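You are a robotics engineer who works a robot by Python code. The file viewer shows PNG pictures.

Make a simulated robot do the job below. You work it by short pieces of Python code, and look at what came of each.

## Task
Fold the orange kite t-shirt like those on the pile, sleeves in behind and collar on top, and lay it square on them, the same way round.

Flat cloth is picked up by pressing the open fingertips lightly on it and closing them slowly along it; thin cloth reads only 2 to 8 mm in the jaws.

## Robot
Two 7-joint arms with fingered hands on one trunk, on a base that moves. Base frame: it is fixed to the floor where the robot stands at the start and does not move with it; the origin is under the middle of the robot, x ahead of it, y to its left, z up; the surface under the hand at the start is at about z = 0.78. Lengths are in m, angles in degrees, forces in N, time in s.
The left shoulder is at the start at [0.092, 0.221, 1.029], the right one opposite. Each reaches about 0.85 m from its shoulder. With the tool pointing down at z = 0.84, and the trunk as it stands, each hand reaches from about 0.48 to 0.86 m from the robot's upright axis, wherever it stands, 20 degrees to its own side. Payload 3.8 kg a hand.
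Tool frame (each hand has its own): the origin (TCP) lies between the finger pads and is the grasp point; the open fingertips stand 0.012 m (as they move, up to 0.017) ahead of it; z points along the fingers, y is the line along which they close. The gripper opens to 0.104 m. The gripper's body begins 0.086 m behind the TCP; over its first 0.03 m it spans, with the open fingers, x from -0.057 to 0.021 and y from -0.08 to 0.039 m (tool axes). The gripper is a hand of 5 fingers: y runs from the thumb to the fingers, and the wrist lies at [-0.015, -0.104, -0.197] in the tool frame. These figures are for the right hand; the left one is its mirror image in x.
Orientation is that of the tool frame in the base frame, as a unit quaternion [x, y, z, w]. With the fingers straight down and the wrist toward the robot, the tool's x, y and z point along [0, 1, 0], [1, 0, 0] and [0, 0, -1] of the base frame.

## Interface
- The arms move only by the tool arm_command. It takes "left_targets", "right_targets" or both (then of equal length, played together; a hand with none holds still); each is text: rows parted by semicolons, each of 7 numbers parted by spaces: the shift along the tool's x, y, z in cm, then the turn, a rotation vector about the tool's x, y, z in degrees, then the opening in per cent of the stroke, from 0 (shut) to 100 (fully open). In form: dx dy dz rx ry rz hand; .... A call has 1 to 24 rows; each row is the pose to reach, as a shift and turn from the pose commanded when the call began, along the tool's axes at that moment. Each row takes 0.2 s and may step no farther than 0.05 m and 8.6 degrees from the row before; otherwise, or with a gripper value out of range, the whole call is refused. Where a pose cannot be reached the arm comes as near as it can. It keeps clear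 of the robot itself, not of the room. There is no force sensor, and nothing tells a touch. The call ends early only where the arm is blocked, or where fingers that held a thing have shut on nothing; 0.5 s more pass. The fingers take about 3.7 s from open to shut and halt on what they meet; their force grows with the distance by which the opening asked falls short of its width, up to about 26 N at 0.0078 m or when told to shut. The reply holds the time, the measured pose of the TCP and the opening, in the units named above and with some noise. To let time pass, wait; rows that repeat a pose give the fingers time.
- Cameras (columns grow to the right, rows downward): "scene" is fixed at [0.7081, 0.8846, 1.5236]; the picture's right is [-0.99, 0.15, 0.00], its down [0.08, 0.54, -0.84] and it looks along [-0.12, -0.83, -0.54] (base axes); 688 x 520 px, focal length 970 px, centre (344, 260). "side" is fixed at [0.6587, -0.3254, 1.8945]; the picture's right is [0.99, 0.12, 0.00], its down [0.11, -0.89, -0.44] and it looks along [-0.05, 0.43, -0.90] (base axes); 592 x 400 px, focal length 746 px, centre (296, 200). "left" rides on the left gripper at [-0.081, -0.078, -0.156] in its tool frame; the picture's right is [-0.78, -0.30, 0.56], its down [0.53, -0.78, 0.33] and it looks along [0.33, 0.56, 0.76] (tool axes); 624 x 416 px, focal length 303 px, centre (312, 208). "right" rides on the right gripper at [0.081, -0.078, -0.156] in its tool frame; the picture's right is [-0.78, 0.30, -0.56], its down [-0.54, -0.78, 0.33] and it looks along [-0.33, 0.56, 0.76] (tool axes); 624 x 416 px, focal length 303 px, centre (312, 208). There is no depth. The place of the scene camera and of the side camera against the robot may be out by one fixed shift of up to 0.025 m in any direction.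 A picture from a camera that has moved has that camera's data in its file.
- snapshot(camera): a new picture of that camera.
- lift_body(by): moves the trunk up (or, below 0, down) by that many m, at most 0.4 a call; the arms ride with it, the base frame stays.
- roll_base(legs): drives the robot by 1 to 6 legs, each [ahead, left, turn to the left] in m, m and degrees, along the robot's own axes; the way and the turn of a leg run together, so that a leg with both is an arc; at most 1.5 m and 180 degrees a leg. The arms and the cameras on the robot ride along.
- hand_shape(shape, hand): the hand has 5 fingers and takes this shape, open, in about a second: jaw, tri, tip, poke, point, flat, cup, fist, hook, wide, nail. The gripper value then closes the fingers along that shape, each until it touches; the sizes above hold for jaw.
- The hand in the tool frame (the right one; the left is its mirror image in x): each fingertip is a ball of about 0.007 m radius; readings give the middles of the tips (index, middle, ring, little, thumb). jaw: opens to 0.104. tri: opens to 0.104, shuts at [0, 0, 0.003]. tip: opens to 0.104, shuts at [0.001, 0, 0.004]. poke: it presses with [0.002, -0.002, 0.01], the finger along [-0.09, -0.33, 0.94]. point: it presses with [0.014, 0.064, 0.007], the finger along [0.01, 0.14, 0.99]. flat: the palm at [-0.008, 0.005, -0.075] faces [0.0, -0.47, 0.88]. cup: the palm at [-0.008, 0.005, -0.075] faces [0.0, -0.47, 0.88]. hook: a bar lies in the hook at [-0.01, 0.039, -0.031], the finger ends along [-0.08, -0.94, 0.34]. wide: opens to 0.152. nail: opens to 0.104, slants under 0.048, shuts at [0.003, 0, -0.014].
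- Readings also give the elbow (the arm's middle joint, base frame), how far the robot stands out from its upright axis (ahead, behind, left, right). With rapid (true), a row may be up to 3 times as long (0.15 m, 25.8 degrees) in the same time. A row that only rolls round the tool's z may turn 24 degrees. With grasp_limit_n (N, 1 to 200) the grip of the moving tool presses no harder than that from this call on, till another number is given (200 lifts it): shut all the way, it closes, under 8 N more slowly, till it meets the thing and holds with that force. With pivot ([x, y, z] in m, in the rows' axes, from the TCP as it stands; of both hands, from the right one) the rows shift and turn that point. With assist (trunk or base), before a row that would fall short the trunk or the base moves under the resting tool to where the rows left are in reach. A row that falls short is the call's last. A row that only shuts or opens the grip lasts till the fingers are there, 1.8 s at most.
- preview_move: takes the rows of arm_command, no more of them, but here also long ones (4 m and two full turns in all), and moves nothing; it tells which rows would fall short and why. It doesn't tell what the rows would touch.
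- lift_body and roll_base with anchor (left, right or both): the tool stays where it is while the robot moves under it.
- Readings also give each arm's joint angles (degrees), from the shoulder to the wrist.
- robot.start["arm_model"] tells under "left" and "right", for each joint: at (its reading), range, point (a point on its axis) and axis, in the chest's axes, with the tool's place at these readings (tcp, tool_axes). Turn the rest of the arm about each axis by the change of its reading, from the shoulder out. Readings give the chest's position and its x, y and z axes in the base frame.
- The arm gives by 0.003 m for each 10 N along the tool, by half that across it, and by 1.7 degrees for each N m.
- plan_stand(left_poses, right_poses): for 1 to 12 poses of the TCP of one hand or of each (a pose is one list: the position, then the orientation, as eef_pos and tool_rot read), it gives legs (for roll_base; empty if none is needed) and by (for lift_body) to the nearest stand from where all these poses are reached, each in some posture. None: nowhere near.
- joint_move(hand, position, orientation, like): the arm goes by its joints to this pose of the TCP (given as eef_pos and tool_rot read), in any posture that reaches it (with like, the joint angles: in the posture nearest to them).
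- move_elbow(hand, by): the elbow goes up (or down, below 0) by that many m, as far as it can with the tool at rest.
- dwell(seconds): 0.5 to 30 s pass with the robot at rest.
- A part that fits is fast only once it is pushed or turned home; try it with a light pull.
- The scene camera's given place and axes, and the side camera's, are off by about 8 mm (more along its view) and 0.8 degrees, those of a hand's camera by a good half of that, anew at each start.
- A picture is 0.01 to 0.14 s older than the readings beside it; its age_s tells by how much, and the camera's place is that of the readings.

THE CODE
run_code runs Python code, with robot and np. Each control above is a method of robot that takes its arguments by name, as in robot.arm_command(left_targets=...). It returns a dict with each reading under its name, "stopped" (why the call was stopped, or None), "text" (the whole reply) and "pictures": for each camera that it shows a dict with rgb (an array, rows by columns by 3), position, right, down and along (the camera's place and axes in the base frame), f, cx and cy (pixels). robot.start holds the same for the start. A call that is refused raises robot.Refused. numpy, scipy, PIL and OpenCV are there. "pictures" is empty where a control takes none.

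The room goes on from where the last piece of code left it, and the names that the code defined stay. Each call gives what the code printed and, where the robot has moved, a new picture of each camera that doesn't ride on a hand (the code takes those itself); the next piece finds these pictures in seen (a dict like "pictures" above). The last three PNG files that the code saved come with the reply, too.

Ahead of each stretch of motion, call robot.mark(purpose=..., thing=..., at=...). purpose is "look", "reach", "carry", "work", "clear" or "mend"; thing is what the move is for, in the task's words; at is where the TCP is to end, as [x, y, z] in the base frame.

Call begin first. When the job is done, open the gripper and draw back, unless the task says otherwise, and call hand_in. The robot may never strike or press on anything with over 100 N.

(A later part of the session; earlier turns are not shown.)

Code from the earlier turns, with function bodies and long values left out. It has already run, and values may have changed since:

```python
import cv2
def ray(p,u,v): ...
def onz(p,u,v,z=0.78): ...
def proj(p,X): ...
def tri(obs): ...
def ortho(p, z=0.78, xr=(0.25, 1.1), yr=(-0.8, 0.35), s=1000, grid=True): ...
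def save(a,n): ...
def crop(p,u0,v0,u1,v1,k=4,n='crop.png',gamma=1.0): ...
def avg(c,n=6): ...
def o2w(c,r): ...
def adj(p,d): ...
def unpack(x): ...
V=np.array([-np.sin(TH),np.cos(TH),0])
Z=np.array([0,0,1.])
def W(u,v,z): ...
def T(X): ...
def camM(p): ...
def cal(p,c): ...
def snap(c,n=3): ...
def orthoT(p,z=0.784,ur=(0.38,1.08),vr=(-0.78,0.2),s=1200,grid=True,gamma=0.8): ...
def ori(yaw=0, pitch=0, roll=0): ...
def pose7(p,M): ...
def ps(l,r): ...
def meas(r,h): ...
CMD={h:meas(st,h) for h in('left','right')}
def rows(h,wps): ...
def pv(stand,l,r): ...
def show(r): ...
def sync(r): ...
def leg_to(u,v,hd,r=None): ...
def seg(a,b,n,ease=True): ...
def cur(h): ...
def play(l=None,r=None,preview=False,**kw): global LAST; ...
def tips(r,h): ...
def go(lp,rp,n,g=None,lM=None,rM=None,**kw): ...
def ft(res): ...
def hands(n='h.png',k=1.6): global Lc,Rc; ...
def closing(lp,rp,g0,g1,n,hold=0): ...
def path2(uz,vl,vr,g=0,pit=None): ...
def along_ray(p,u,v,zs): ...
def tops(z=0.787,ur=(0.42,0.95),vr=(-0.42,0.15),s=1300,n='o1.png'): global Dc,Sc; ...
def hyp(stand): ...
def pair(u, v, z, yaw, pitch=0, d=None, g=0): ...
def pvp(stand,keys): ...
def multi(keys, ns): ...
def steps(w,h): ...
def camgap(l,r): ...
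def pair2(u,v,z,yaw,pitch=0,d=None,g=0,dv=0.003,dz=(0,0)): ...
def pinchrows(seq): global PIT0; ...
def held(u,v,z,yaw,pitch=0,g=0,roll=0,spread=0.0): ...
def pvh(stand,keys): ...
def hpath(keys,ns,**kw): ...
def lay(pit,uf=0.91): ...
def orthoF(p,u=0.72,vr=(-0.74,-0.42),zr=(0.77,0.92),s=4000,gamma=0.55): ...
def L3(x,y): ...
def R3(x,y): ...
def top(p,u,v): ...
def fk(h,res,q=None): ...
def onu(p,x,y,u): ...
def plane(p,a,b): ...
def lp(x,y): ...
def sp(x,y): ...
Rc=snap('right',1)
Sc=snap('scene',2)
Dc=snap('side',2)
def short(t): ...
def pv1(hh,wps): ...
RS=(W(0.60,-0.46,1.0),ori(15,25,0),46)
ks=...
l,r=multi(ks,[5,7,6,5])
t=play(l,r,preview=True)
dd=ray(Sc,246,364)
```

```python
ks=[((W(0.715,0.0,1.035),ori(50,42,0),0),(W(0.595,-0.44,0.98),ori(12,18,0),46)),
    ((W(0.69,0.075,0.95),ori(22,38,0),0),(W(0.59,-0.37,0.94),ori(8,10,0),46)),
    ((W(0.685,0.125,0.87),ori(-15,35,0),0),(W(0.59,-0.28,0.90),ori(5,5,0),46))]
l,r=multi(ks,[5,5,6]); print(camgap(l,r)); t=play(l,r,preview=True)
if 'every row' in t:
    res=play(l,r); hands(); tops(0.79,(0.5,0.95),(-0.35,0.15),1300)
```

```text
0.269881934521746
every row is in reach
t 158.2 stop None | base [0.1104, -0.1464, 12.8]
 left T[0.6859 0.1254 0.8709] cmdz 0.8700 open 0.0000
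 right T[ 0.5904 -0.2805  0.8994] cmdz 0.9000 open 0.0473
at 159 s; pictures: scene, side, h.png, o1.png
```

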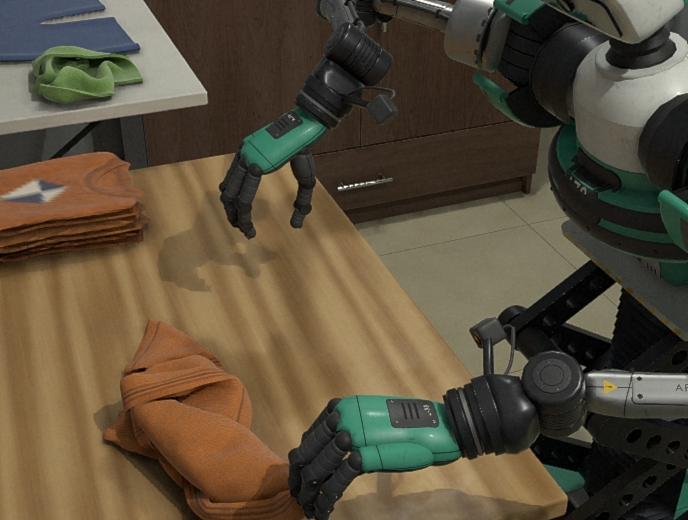

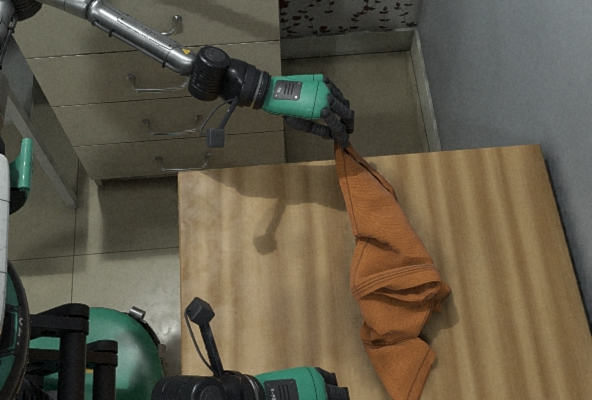

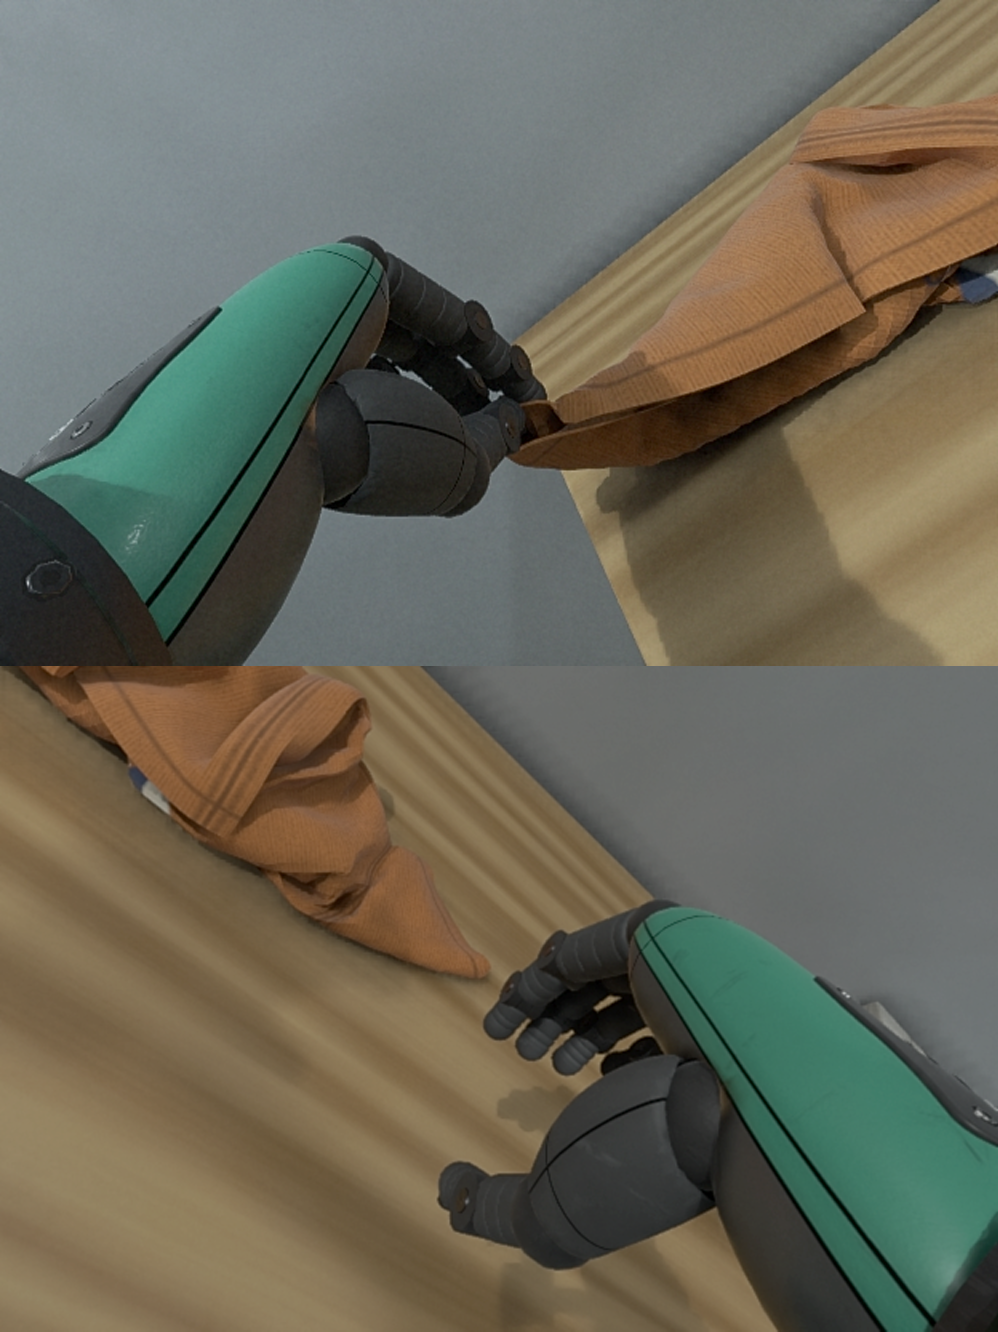

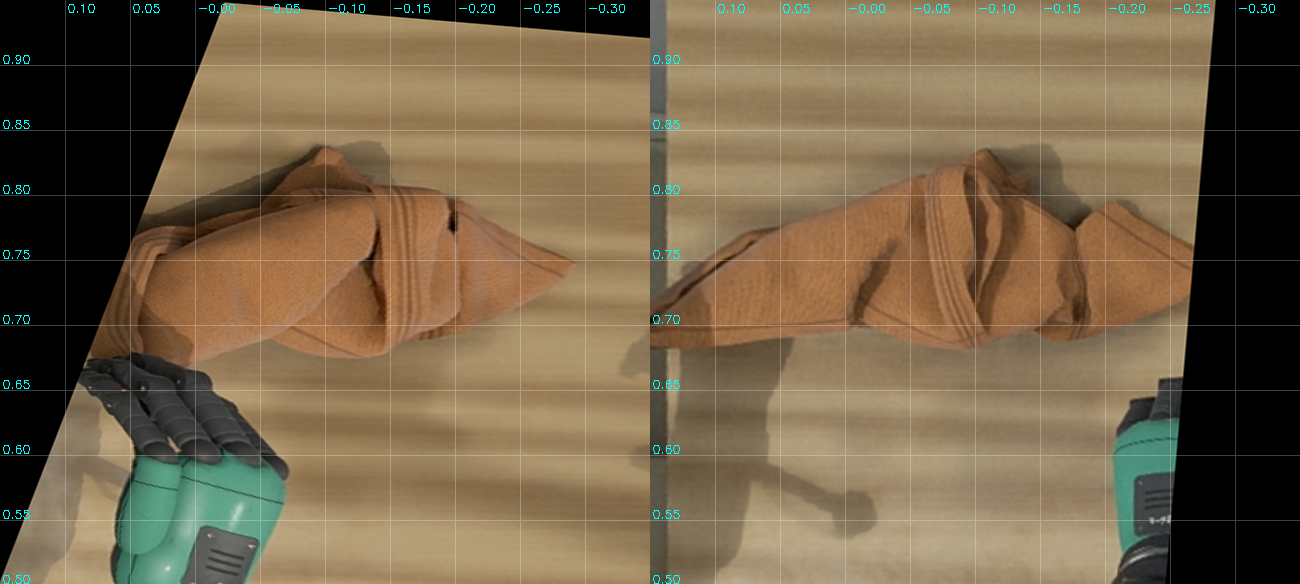

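```python
crop(Rc,40,0,260,180,5,'cr.png',0.7); crop(Sc,150,330,290,470,7,'s.png',0.7); crop(Dc,335,230,455,370,7,'c2.png',0.7)
```

```text
at 159 s; pictures: cr.png, s.png, c2.png
```

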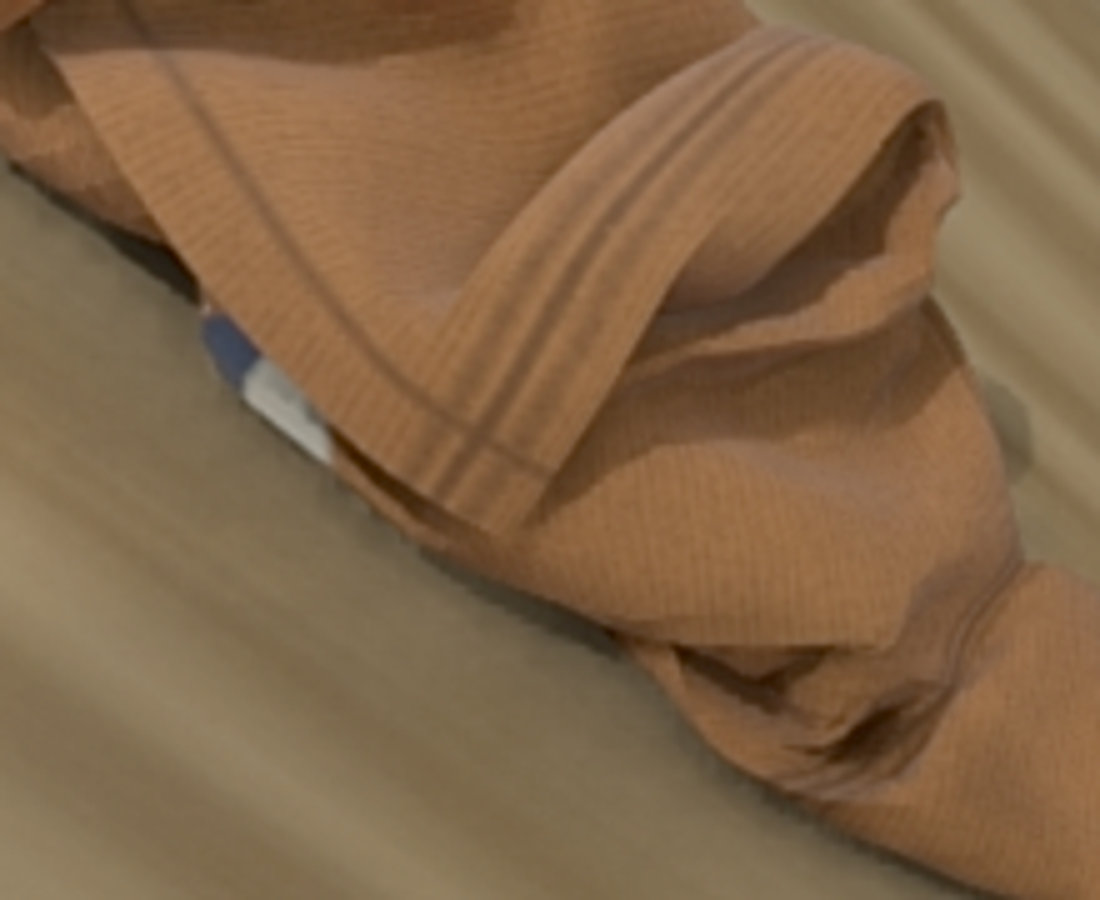

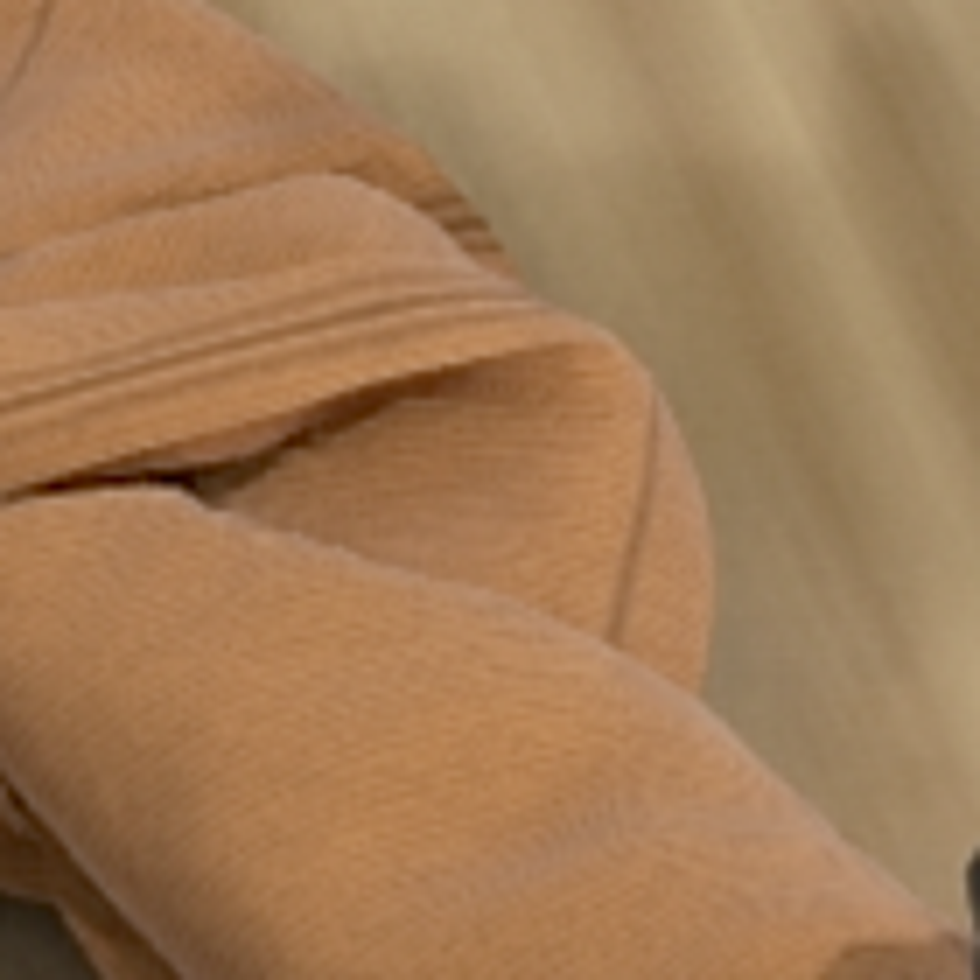

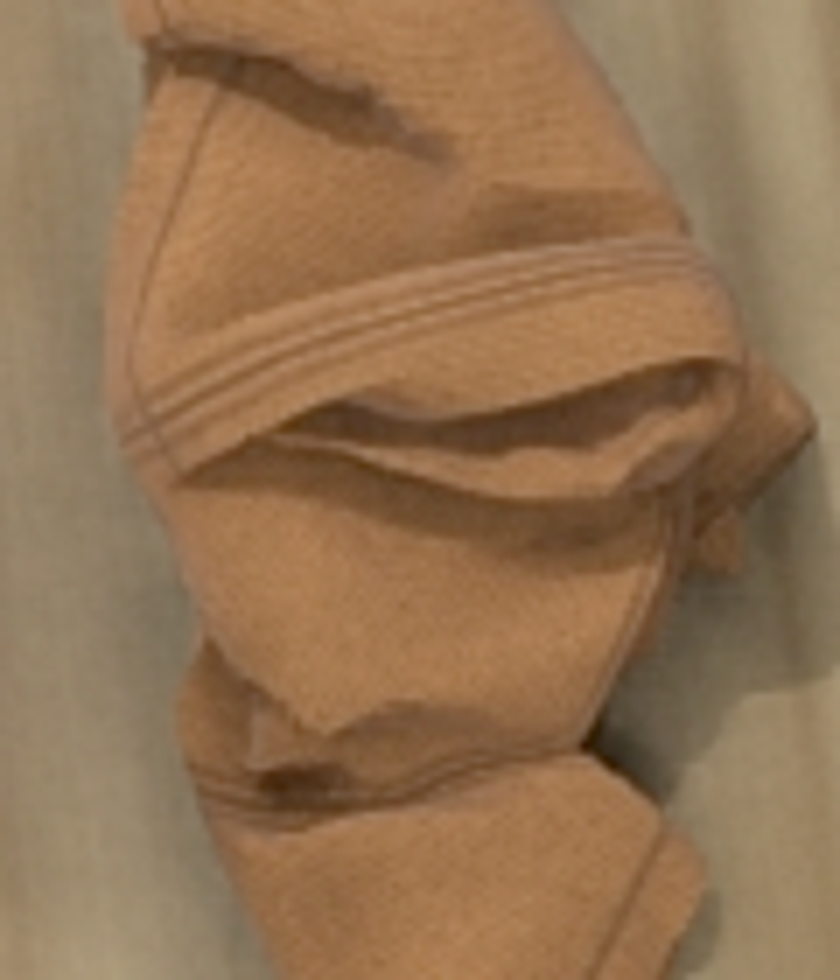

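```python
def rp(x,y): return (Rc,40+(x+.5)/5-.5,(y+.5)/5-.5)
def dp(x,y): return (Dc,335+(x+.5)/7-.5,230+(y+.5)/7-.5)
def sp(x,y): return (Sc,150+(x+.5)/7-.5,330+(y+.5)/7-.5)
def dens(P,n=200):
    P=np.array(P,float); t=np.r_[0,np.cumsum(np.linalg.norm(np.diff(P,axis=0),axis=1))]
    return np.c_[np.interp(np.linspace(0,t[-1],n),t,P[:,0]),np.interp(np.linspace(0,t[-1],n),t,P[:,1])]
def curve3(fa,A,fb,B):
    out=[]
    for a in A:
        best=min(((np.abs(np.array(tri([fa(*a),fb(*b)])[1])).sum(),i) for i,b in enumerate(dens(B,120))))
        X,e=tri([fa(*a),fb(*dens(B,120)[best[1]])]); out.append(X); print(a,np.round(T(X),4),round(best[0],1),'scene',np.round((proj(Sc,X)-[150,330])*7))
    return out
X,e=tri([rp(478,438),dp(148,430)]); print('stitch x seam',np.round(T(X),4),e)
X,e=tri([rp(552,472),dp(180,478)]); print('stitch lower',np.round(T(X),4),e)
print('seam'); curve3(rp,[(440,500),(478,438),(520,365),(570,280),(630,195),(700,115),(780,50)],dp,[(110,458),(148,430),(220,385),(300,345),(400,305),(500,275),(600,255),(680,255)])
print('lower edge'); curve3(rp,[(552,472),(600,400),(650,320),(700,245)],dp,[(170,485),(250,440),(320,405),(370,385),(420,375)])
print('upper edge'); curve3(rp,[(440,330),(490,250),(550,175),(620,110)],dp,[(140,385),(220,345),(300,312),(400,280),(500,255),(600,238)])
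print('crease below'); curve3(rp,[(630,375),(720,355),(840,340)],dp,[(260,440),(330,448),(400,470),(500,497),(600,497)])
```

```text
stitch x seam [ 0.6865 -0.1057  0.8152] [array([-0.2, -0.2]), array([0. , 0.1])]
stitch lower [ 0.6922 -0.1162  0.8136] [array([0.1, 0.1]), array([-0. , -0.1])]
seam
(440, 500) [ 0.6809 -0.1055  0.8024] 0.2 scene [657. 424.]
(478, 438) [ 0.6852 -0.1067  0.8167] 0.0 scene [623. 355.]
(520, 365) [ 0.6928 -0.1061  0.8292] 0.0 scene [573. 306.]
(570, 280) [ 0.7023 -0.1052  0.8425] 0.1 scene [510. 256.]
(630, 195) [ 0.7105 -0.1062  0.8577] 0.0 scene [449. 186.]
(700, 115) [ 0.7106 -0.1124  0.8788] 0.0 scene [428.  51.]
(780, 50) [ 0.8002 -0.0832  0.8363] 0.0 scene [-95. 530.]
lower edge
(552, 472) [ 0.6933 -0.1157  0.8123] 0.0 scene [559. 354.]
(600, 400) [ 0.7007 -0.1161  0.8265] 0.0 scene [507. 293.]
(650, 320) [ 0.7111 -0.115   0.8389] 0.0 scene [439. 250.]
(700, 245) [ 0.7215 -0.1141  0.8499] 0.0 scene [369. 212.]
upper edge
(440, 330) [ 0.7072 -0.0843  0.8076] 0.0 scene [530. 522.]
(490, 250) [ 0.7478 -0.067   0.7906] 1.0 scene [306. 744.]
(550, 175) [ 0.7416 -0.0782  0.8218] 2.4 scene [312. 530.]
(620, 110) [ 0.7374 -0.0883  0.8476] 0.9 scene [309. 350.]
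crease below
(630, 375) [ 0.7155 -0.113   0.821 ] 0.0 scene [422. 354.]
(720, 355) [ 0.7327 -0.1194  0.8231] 0.0 scene [302. 345.]
(840, 340) [ 0.7583 -0.1297  0.8237] 0.0 scene [124. 340.]
at 159 s; pictures: none, as the robot has not moved
```

```python
seamS=[(540,315),(480,302),(420,300),(350,308),(250,330),(150,358),(20,395)]
print('seam scene-right'); curve3(sp,seamS,rp,[(440,500),(478,438),(520,365),(570,280),(630,195),(700,115),(780,50)])
print('seam scene-side'); curve3(sp,seamS,dp,[(110,458),(148,430),(220,385),(300,345),(400,305),(500,275),(600,255),(680,255)])
edgeS=[(580,343),(500,353),(420,375),(330,403),(200,440),(50,485)]
print('upper edge scene-side'); curve3(sp,edgeS,dp,[(140,385),(220,345),(300,312),(400,280),(500,255),(600,238)])
print('hem stitch'); curve3(sp,[(655,400),(645,480),(630,560),(615,630)],rp,[(478,438),(400,380),(330,310),(250,200),(180,90),(130,10)])
```

```text
seam scene-right
(540, 315) [ 0.6989 -0.1044  0.8311] 0.0 scene [537. 312.]
(480, 302) [ 0.7086 -0.1024  0.8381] 0.2 scene [476. 299.]
(420, 300) [ 0.7181 -0.1008  0.8425] 0.1 scene [417. 297.]
(350, 308) [ 0.7292 -0.0987  0.8458] 0.0 scene [347. 305.]
(250, 330) [ 0.7449 -0.096   0.8481] 0.4 scene [248. 328.]
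(150, 358) [ 0.7605 -0.0937  0.8491] 0.4 scene [148. 356.]
(20, 395) [ 0.7804 -0.0914  0.8498] 0.3 scene [ 17. 393.]
seam scene-side
(540, 315) [ 0.6994 -0.1033  0.832 ] 0.3 scene [536. 312.]
(480, 302) [ 0.7089 -0.1013  0.839 ] 0.3 scene [476. 299.]
(420, 300) [ 0.7186 -0.0989  0.844 ] 0.3 scene [416. 297.]
(350, 308) [ 0.7298 -0.0965  0.8476] 0.3 scene [346. 305.]
(250, 330) [ 0.7456 -0.0931  0.8506] 0.1 scene [247. 327.]
(150, 358) [ 0.7609 -0.0903  0.852 ] 0.4 scene [149. 355.]
(20, 395) [ 0.7811 -0.088   0.8528] 0.3 scene [ 15. 392.]
upper edge scene-side
(580, 343) [ 0.695  -0.0962  0.8307] 0.1 scene [576. 340.]
(500, 353) [ 0.708  -0.0928  0.8352] 0.3 scene [498. 350.]
(420, 375) [ 0.7212 -0.0893  0.8376] 0.3 scene [418. 372.]
(330, 403) [ 0.7362 -0.0861  0.8392] 0.3 scene [326. 400.]
(200, 440) [ 0.7562 -0.0829  0.8407] 0.2 scene [198. 437.]
(50, 485) [ 0.7795 -0.0803  0.8413] 0.3 scene [ 46. 482.]
hem stitch
(655, 400) [ 0.6842 -0.0944  0.8175] 0.1 scene [652. 397.]
(645, 480) [ 0.6896 -0.0823  0.8127] 0.1 scene [642. 477.]
(630, 560) [ 0.6957 -0.0705  0.8082] 0.0 scene [627. 557.]
(615, 630) [ 0.7016 -0.0588  0.8058] 0.1 scene [612. 627.]
at 159 s; pictures: none, as the robot has not moved
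```

```python
MR=ori(90,0,30); PG=W(0.703,-0.104,0.828)
print(np.round(T(MR[:,0]),2),np.round(T(MR[:,1]),2),np.round(T(MR[:,2]),2))
l,r=multi([(cur('left'),(W(0.64,-0.17,0.895),ori(55,3,17),42)),(cur('left'),(PG-0.03*MR[:,2],MR,38))],[8,7])
print(camgap(l,r)); t=play(None,r,preview=True)
if 'every row' in t:
    robot.mark(purpose='mend',thing='orange kite t-shirt (second hem corner)',at=[float(x) for x in PG])
    res=play(None,r); ft(res); hands(); Sc=snap('scene'); crop(Sc,130,280,330,470,6,'s.png',0.7)
```

```text
[-0.87 -0.   -0.5 ] [-0.  1. -0.] [ 0.5  -0.   -0.87]
0.2603709540521633
every row is in reach
t 163.0 stop None | base [0.1104, -0.1464, 12.8]
 left T[0.6862 0.1253 0.87  ] cmdz 0.8700 open 0.0000
 right T[ 0.6889 -0.1043  0.8531] cmdz 0.8540 open 0.0403
left [[-0.0095, 0.0091, 0.0052], [0.0108, 0.0062, 0.0032], [0.0264, 0.0018, 0.0001], [0.0432, 0.0037, -0.0122], [0.0014, 0.0037, -0.001]] tipz [0.871  0.8709 0.8709 0.882  0.8729]
right [[0.0052, 0.0266, 0.0035], [-0.0109, 0.0269, 0.0046], [-0.0259, 0.0284, -0.0004], [-0.0419, 0.0302, -0.0123], [-0.0002, -0.0267, 0.002]] tipz [0.8474 0.8546 0.8665 0.8848 0.8515]
at 163 s; pictures: scene, side, h.png, s.png
```

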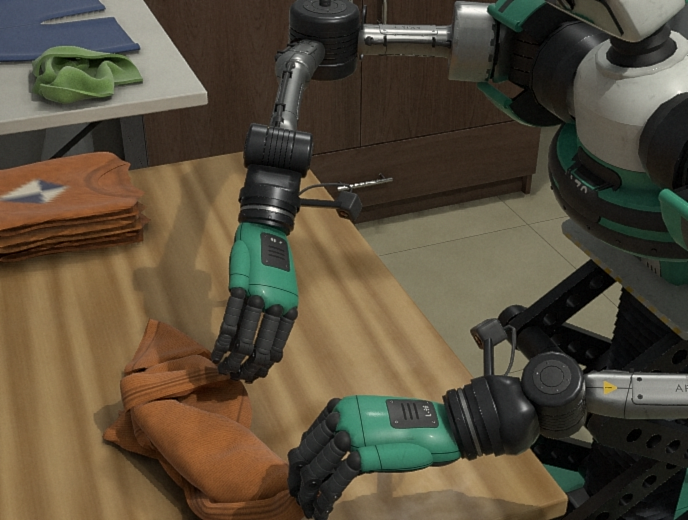

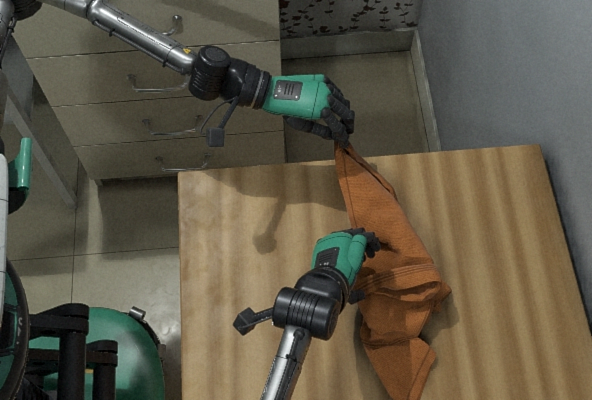

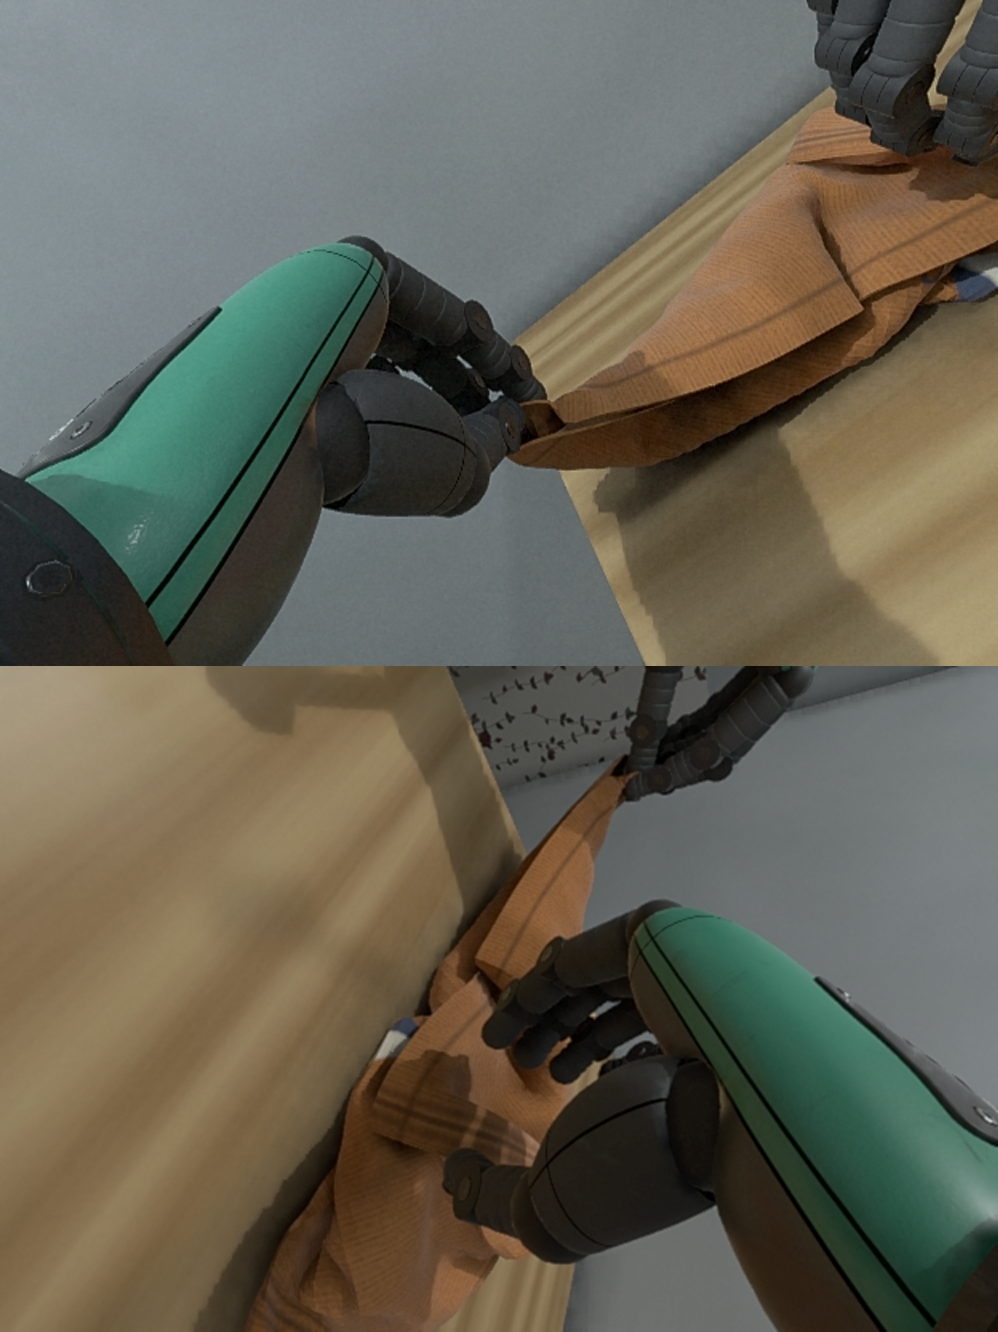

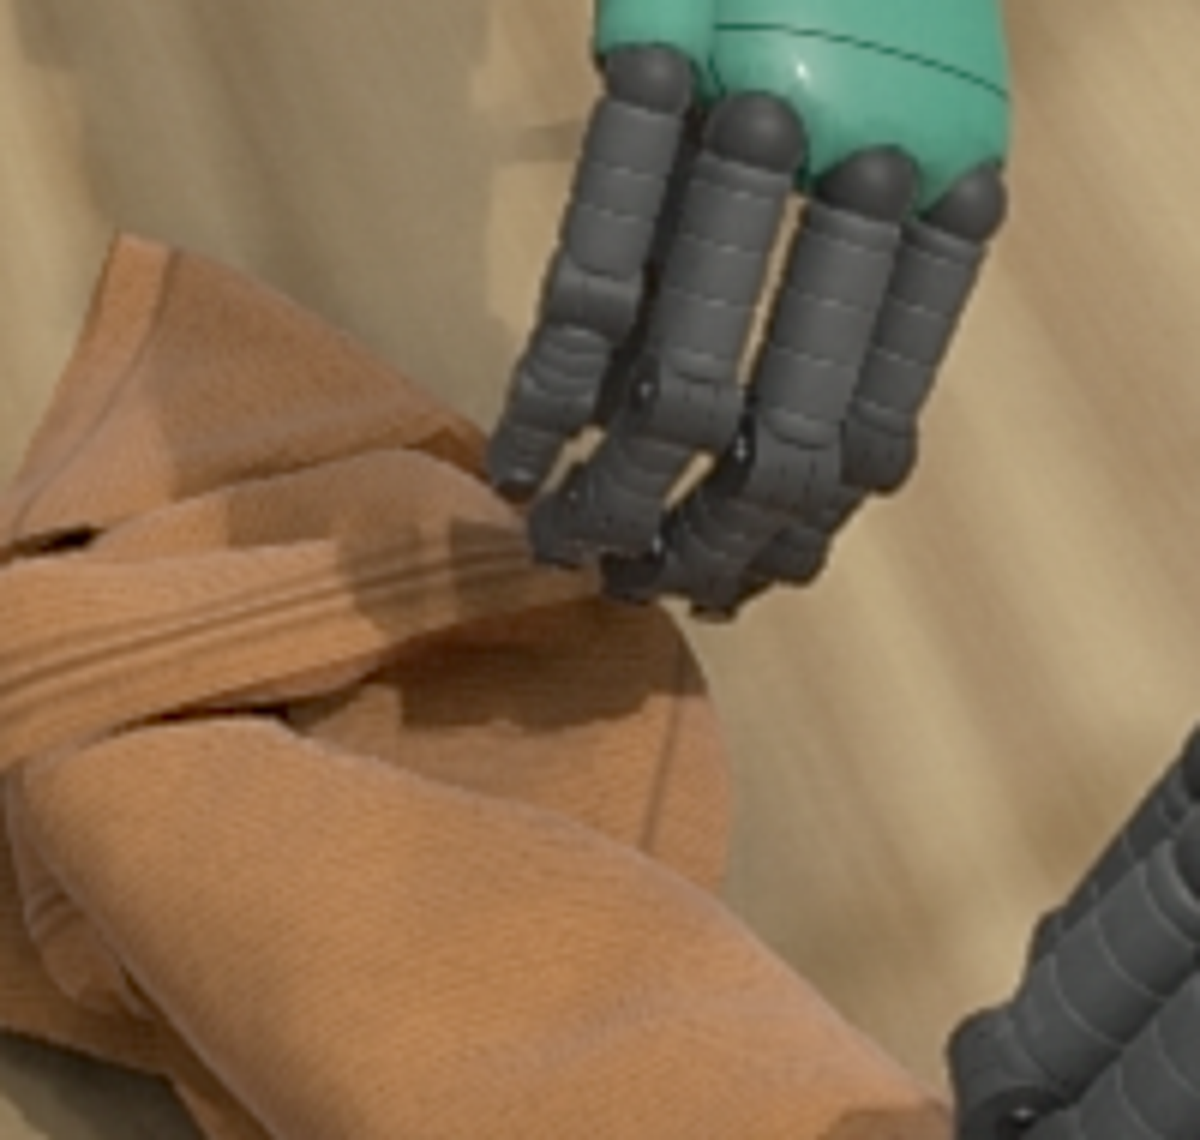

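```python
def overlay(p,pts,box,k,n='cr.png',gamma=0.6):
    x0,y0,x1,y1=box
    im=cv2.resize((255*(p['rgb'][y0:y1,x0:x1]/255.)**gamma).astype(np.uint8),None,fx=k,fy=k,interpolation=cv2.INTER_CUBIC)
    for X,col,rad in pts:
        q=(proj(p,X)-[x0,y0]+.5)*k; rr_=3 if rad==0 else int(rad*p['f']/((X-p['position'])@p['along'])*k)
        cv2.circle(im,(int(q[0]),int(q[1])),rr_,col,-1 if rad==0 else 1)
    save(im,n)
pts=[(W(*x),(255,0,0),0) for x in [(0.6865,-0.1057,0.8152),(0.6922,-0.1162,0.8136),(0.699,-0.104,0.8315),(0.709,-0.102,0.8385),(0.718,-0.1,0.843)]]
pts+=[(PG+MR@np.array(t_),(0,255,0),0.007) for t_ in res['right_fingertips']]
pts+=[(CMD['right'][0]+MR@np.array(t_),(0,255,255),0.007) for t_ in res['right_fingertips']]
overlay(Rc,pts,(190,180,380,370),6)
```

```text
at 163 s; pictures: cr.png
```

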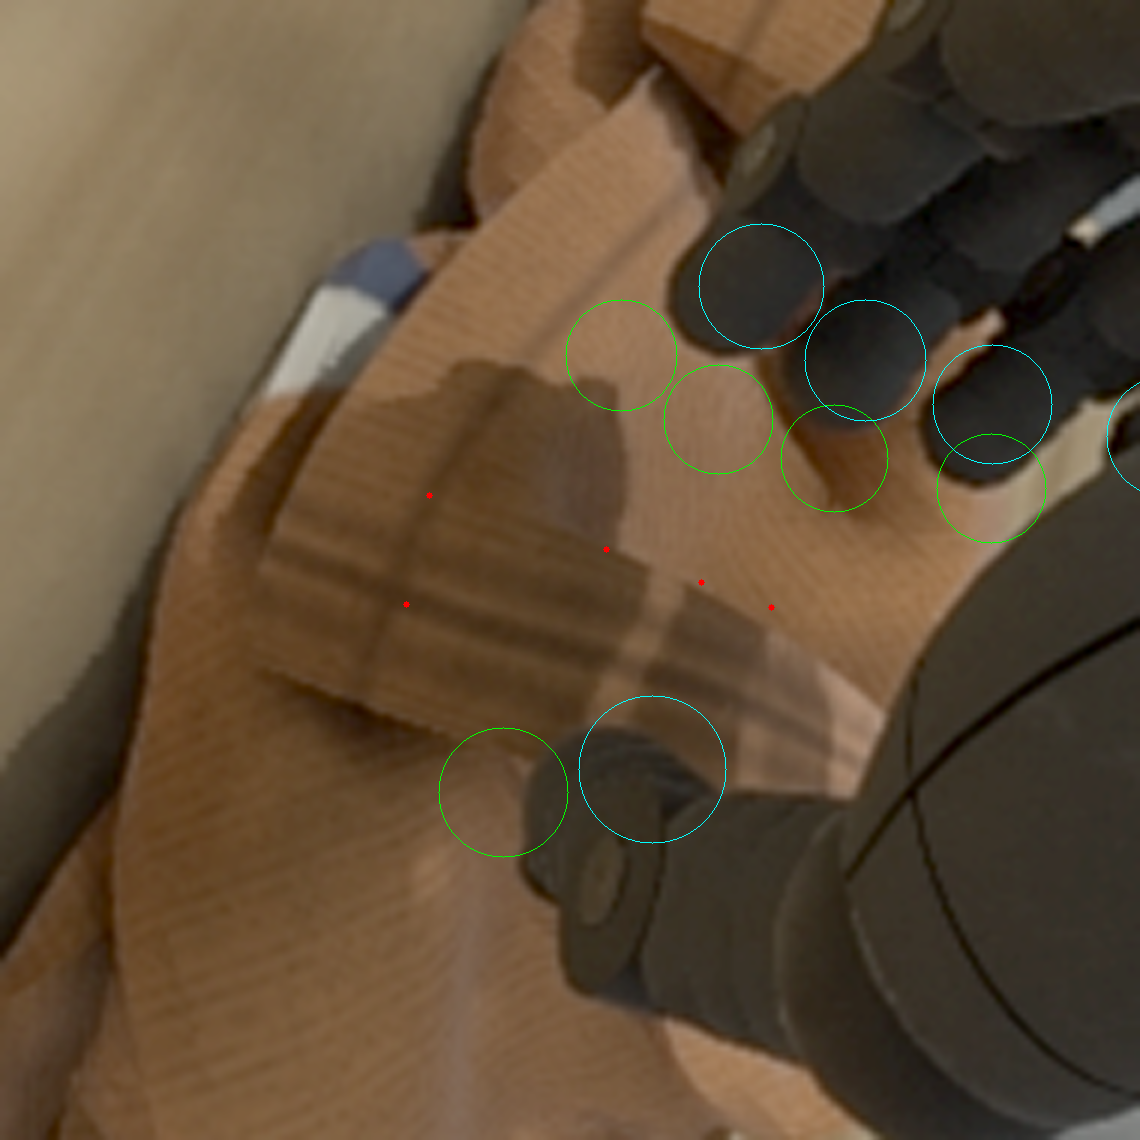

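```python
PG=W(0.703,-0.111,0.8275)
l,r=multi([(cur('left'),(PG-0.014*MR[:,2],MR,38)),(cur('left'),(PG,MR,37))],[2,3])
res=play(None,r); Rc=snap('right'); crop(Rc,190,180,380,370,6,'cr.png',0.5); Sc=snap('scene'); crop(Sc,130,280,330,470,6,'s.png',0.7)
```

```text
t 164.5 stop None | base [0.1104, -0.1464, 12.8]
 left T[0.6862 0.1255 0.8699] cmdz 0.8700 open 0.0000
 right T[ 0.7034 -0.1113  0.827 ] cmdz 0.8275 open 0.0399
at 165 s; pictures: scene, side, cr.png, s.png
```

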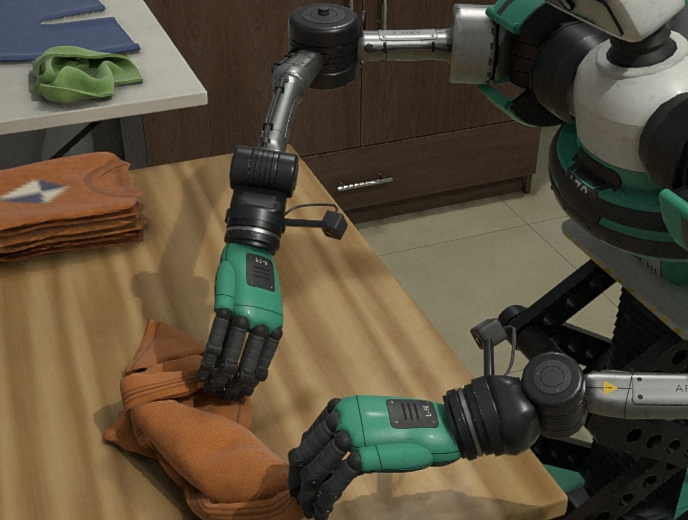

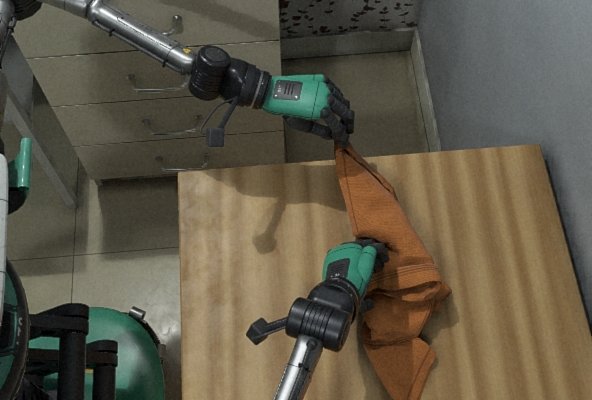

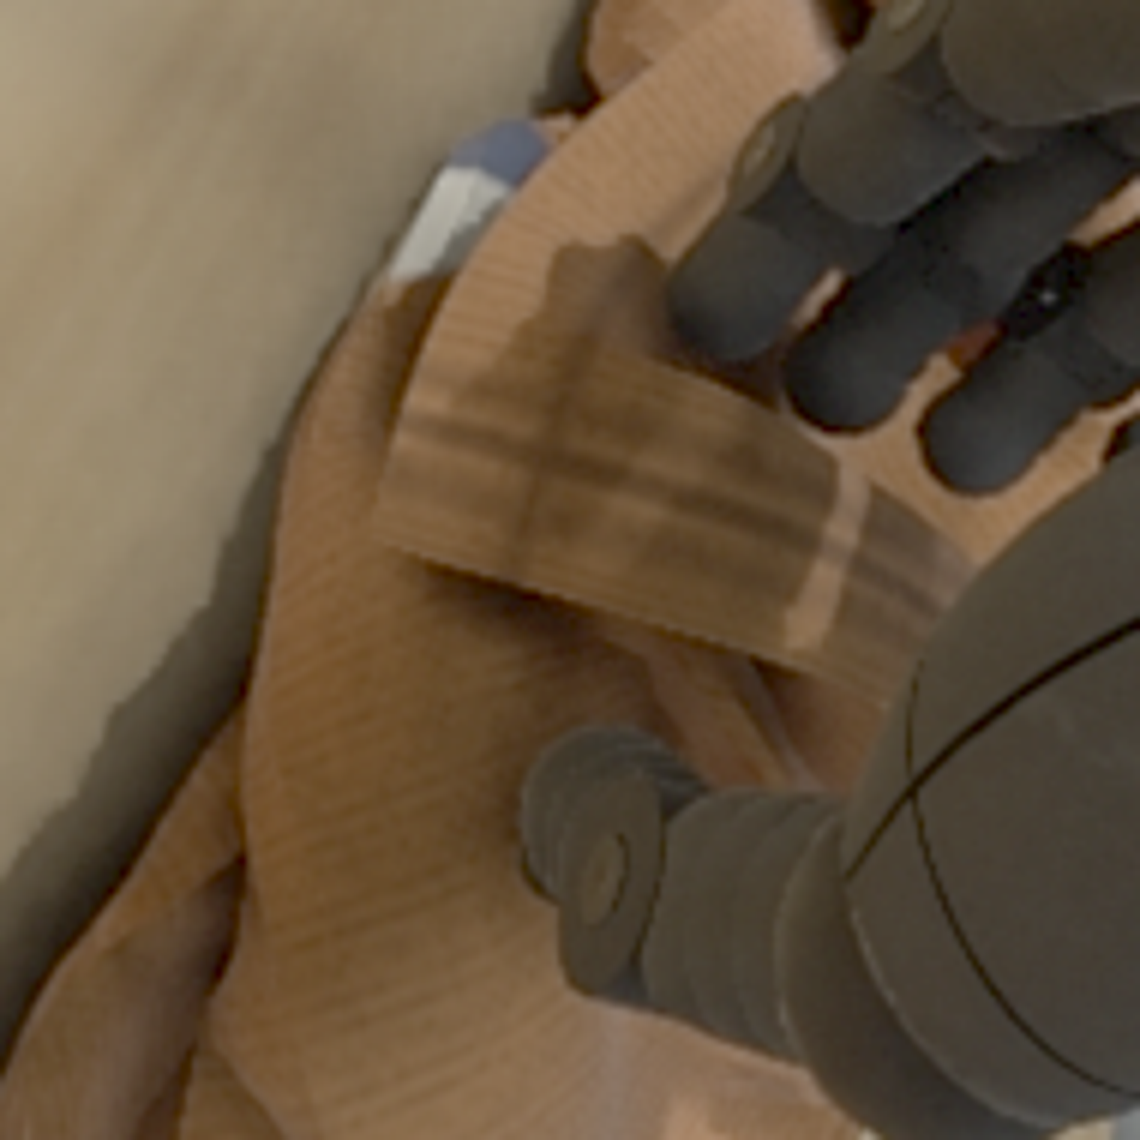

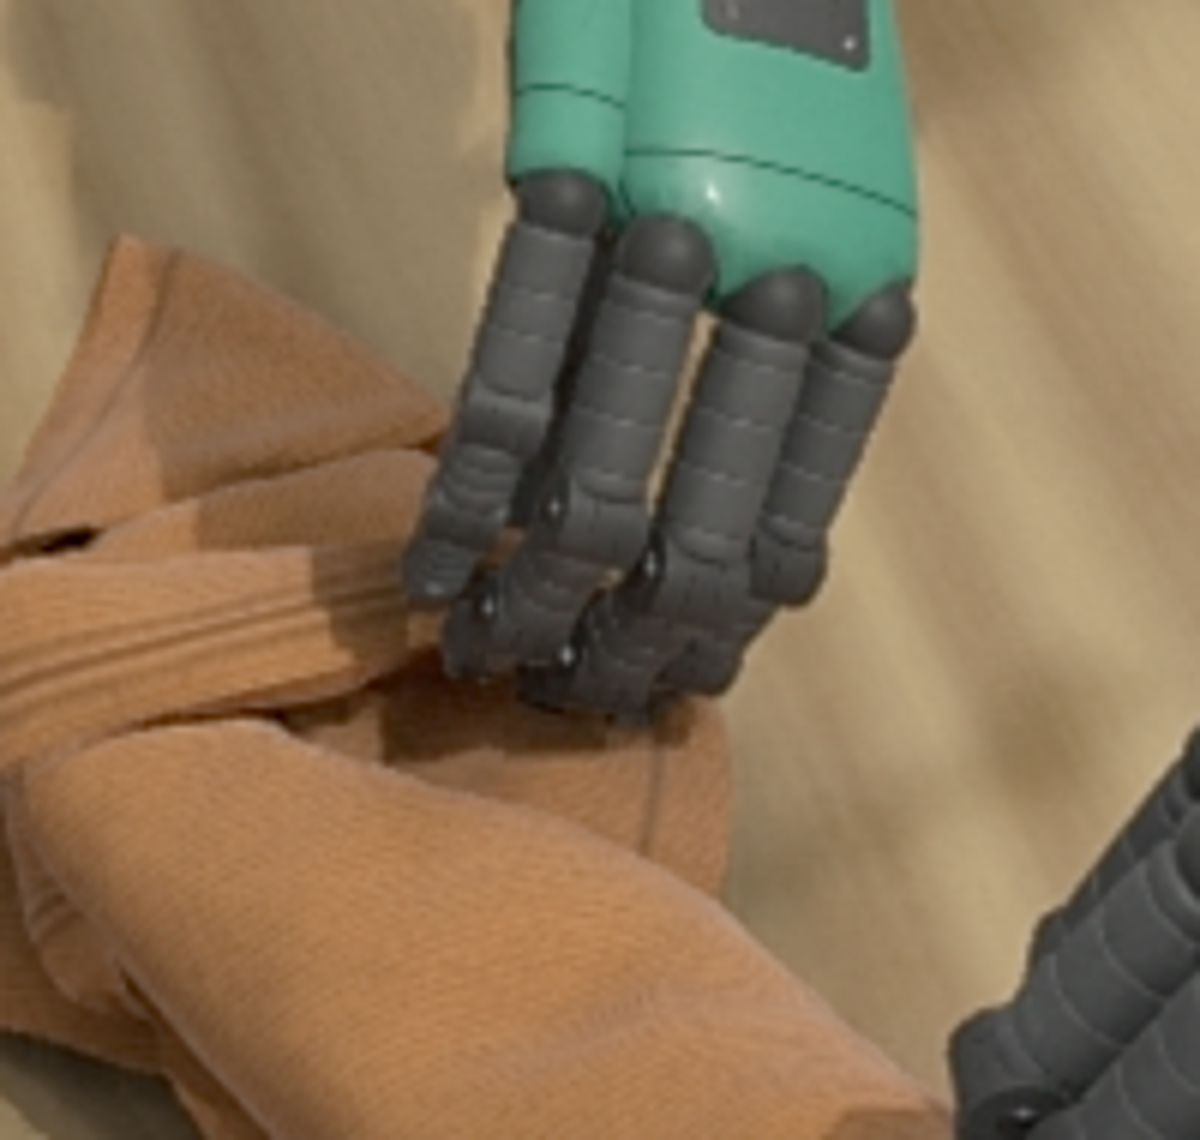

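```python
r=seg(cur('right'),(PG+0.002*V+0.001*Z,MR,0),11,False); r+=[r[-1]]*2
r+=seg(r[-1],(PG+W(-0.025,-0.025,0.05),MR,0),5)
res=play(None,r); ft(res); hands(); Sc=snap('scene'); crop(Sc,100,250,340,490,5,'s.png',0.7)
```

```text
t 169.2 stop None | base [0.1104, -0.1464, 12.8]
 left T[0.686  0.1256 0.87  ] cmdz 0.8700 open 0.0000
 right T[ 0.6785 -0.1359  0.8778] cmdz 0.8775 open 0.0024
left [[-0.0095, 0.0091, 0.0052], [0.0108, 0.0062, 0.0032], [0.0264, 0.0018, 0.0001], [0.0432, 0.0037, -0.0122], [0.0014, 0.0037, -0.001]] tipz [0.871  0.8709 0.8709 0.882  0.8729]
right [[0.0045, 0.0143, 0.0041], [-0.0107, 0.0079, 0.0025], [-0.0282, 0.0037, 0.0013], [-0.043, 0.0056, -0.0125], [0.0022, 0.003, -0.0011]] tipz [0.872  0.881  0.8909 0.9103 0.8776]
at 170 s; pictures: scene, side, h.png, s.png
```

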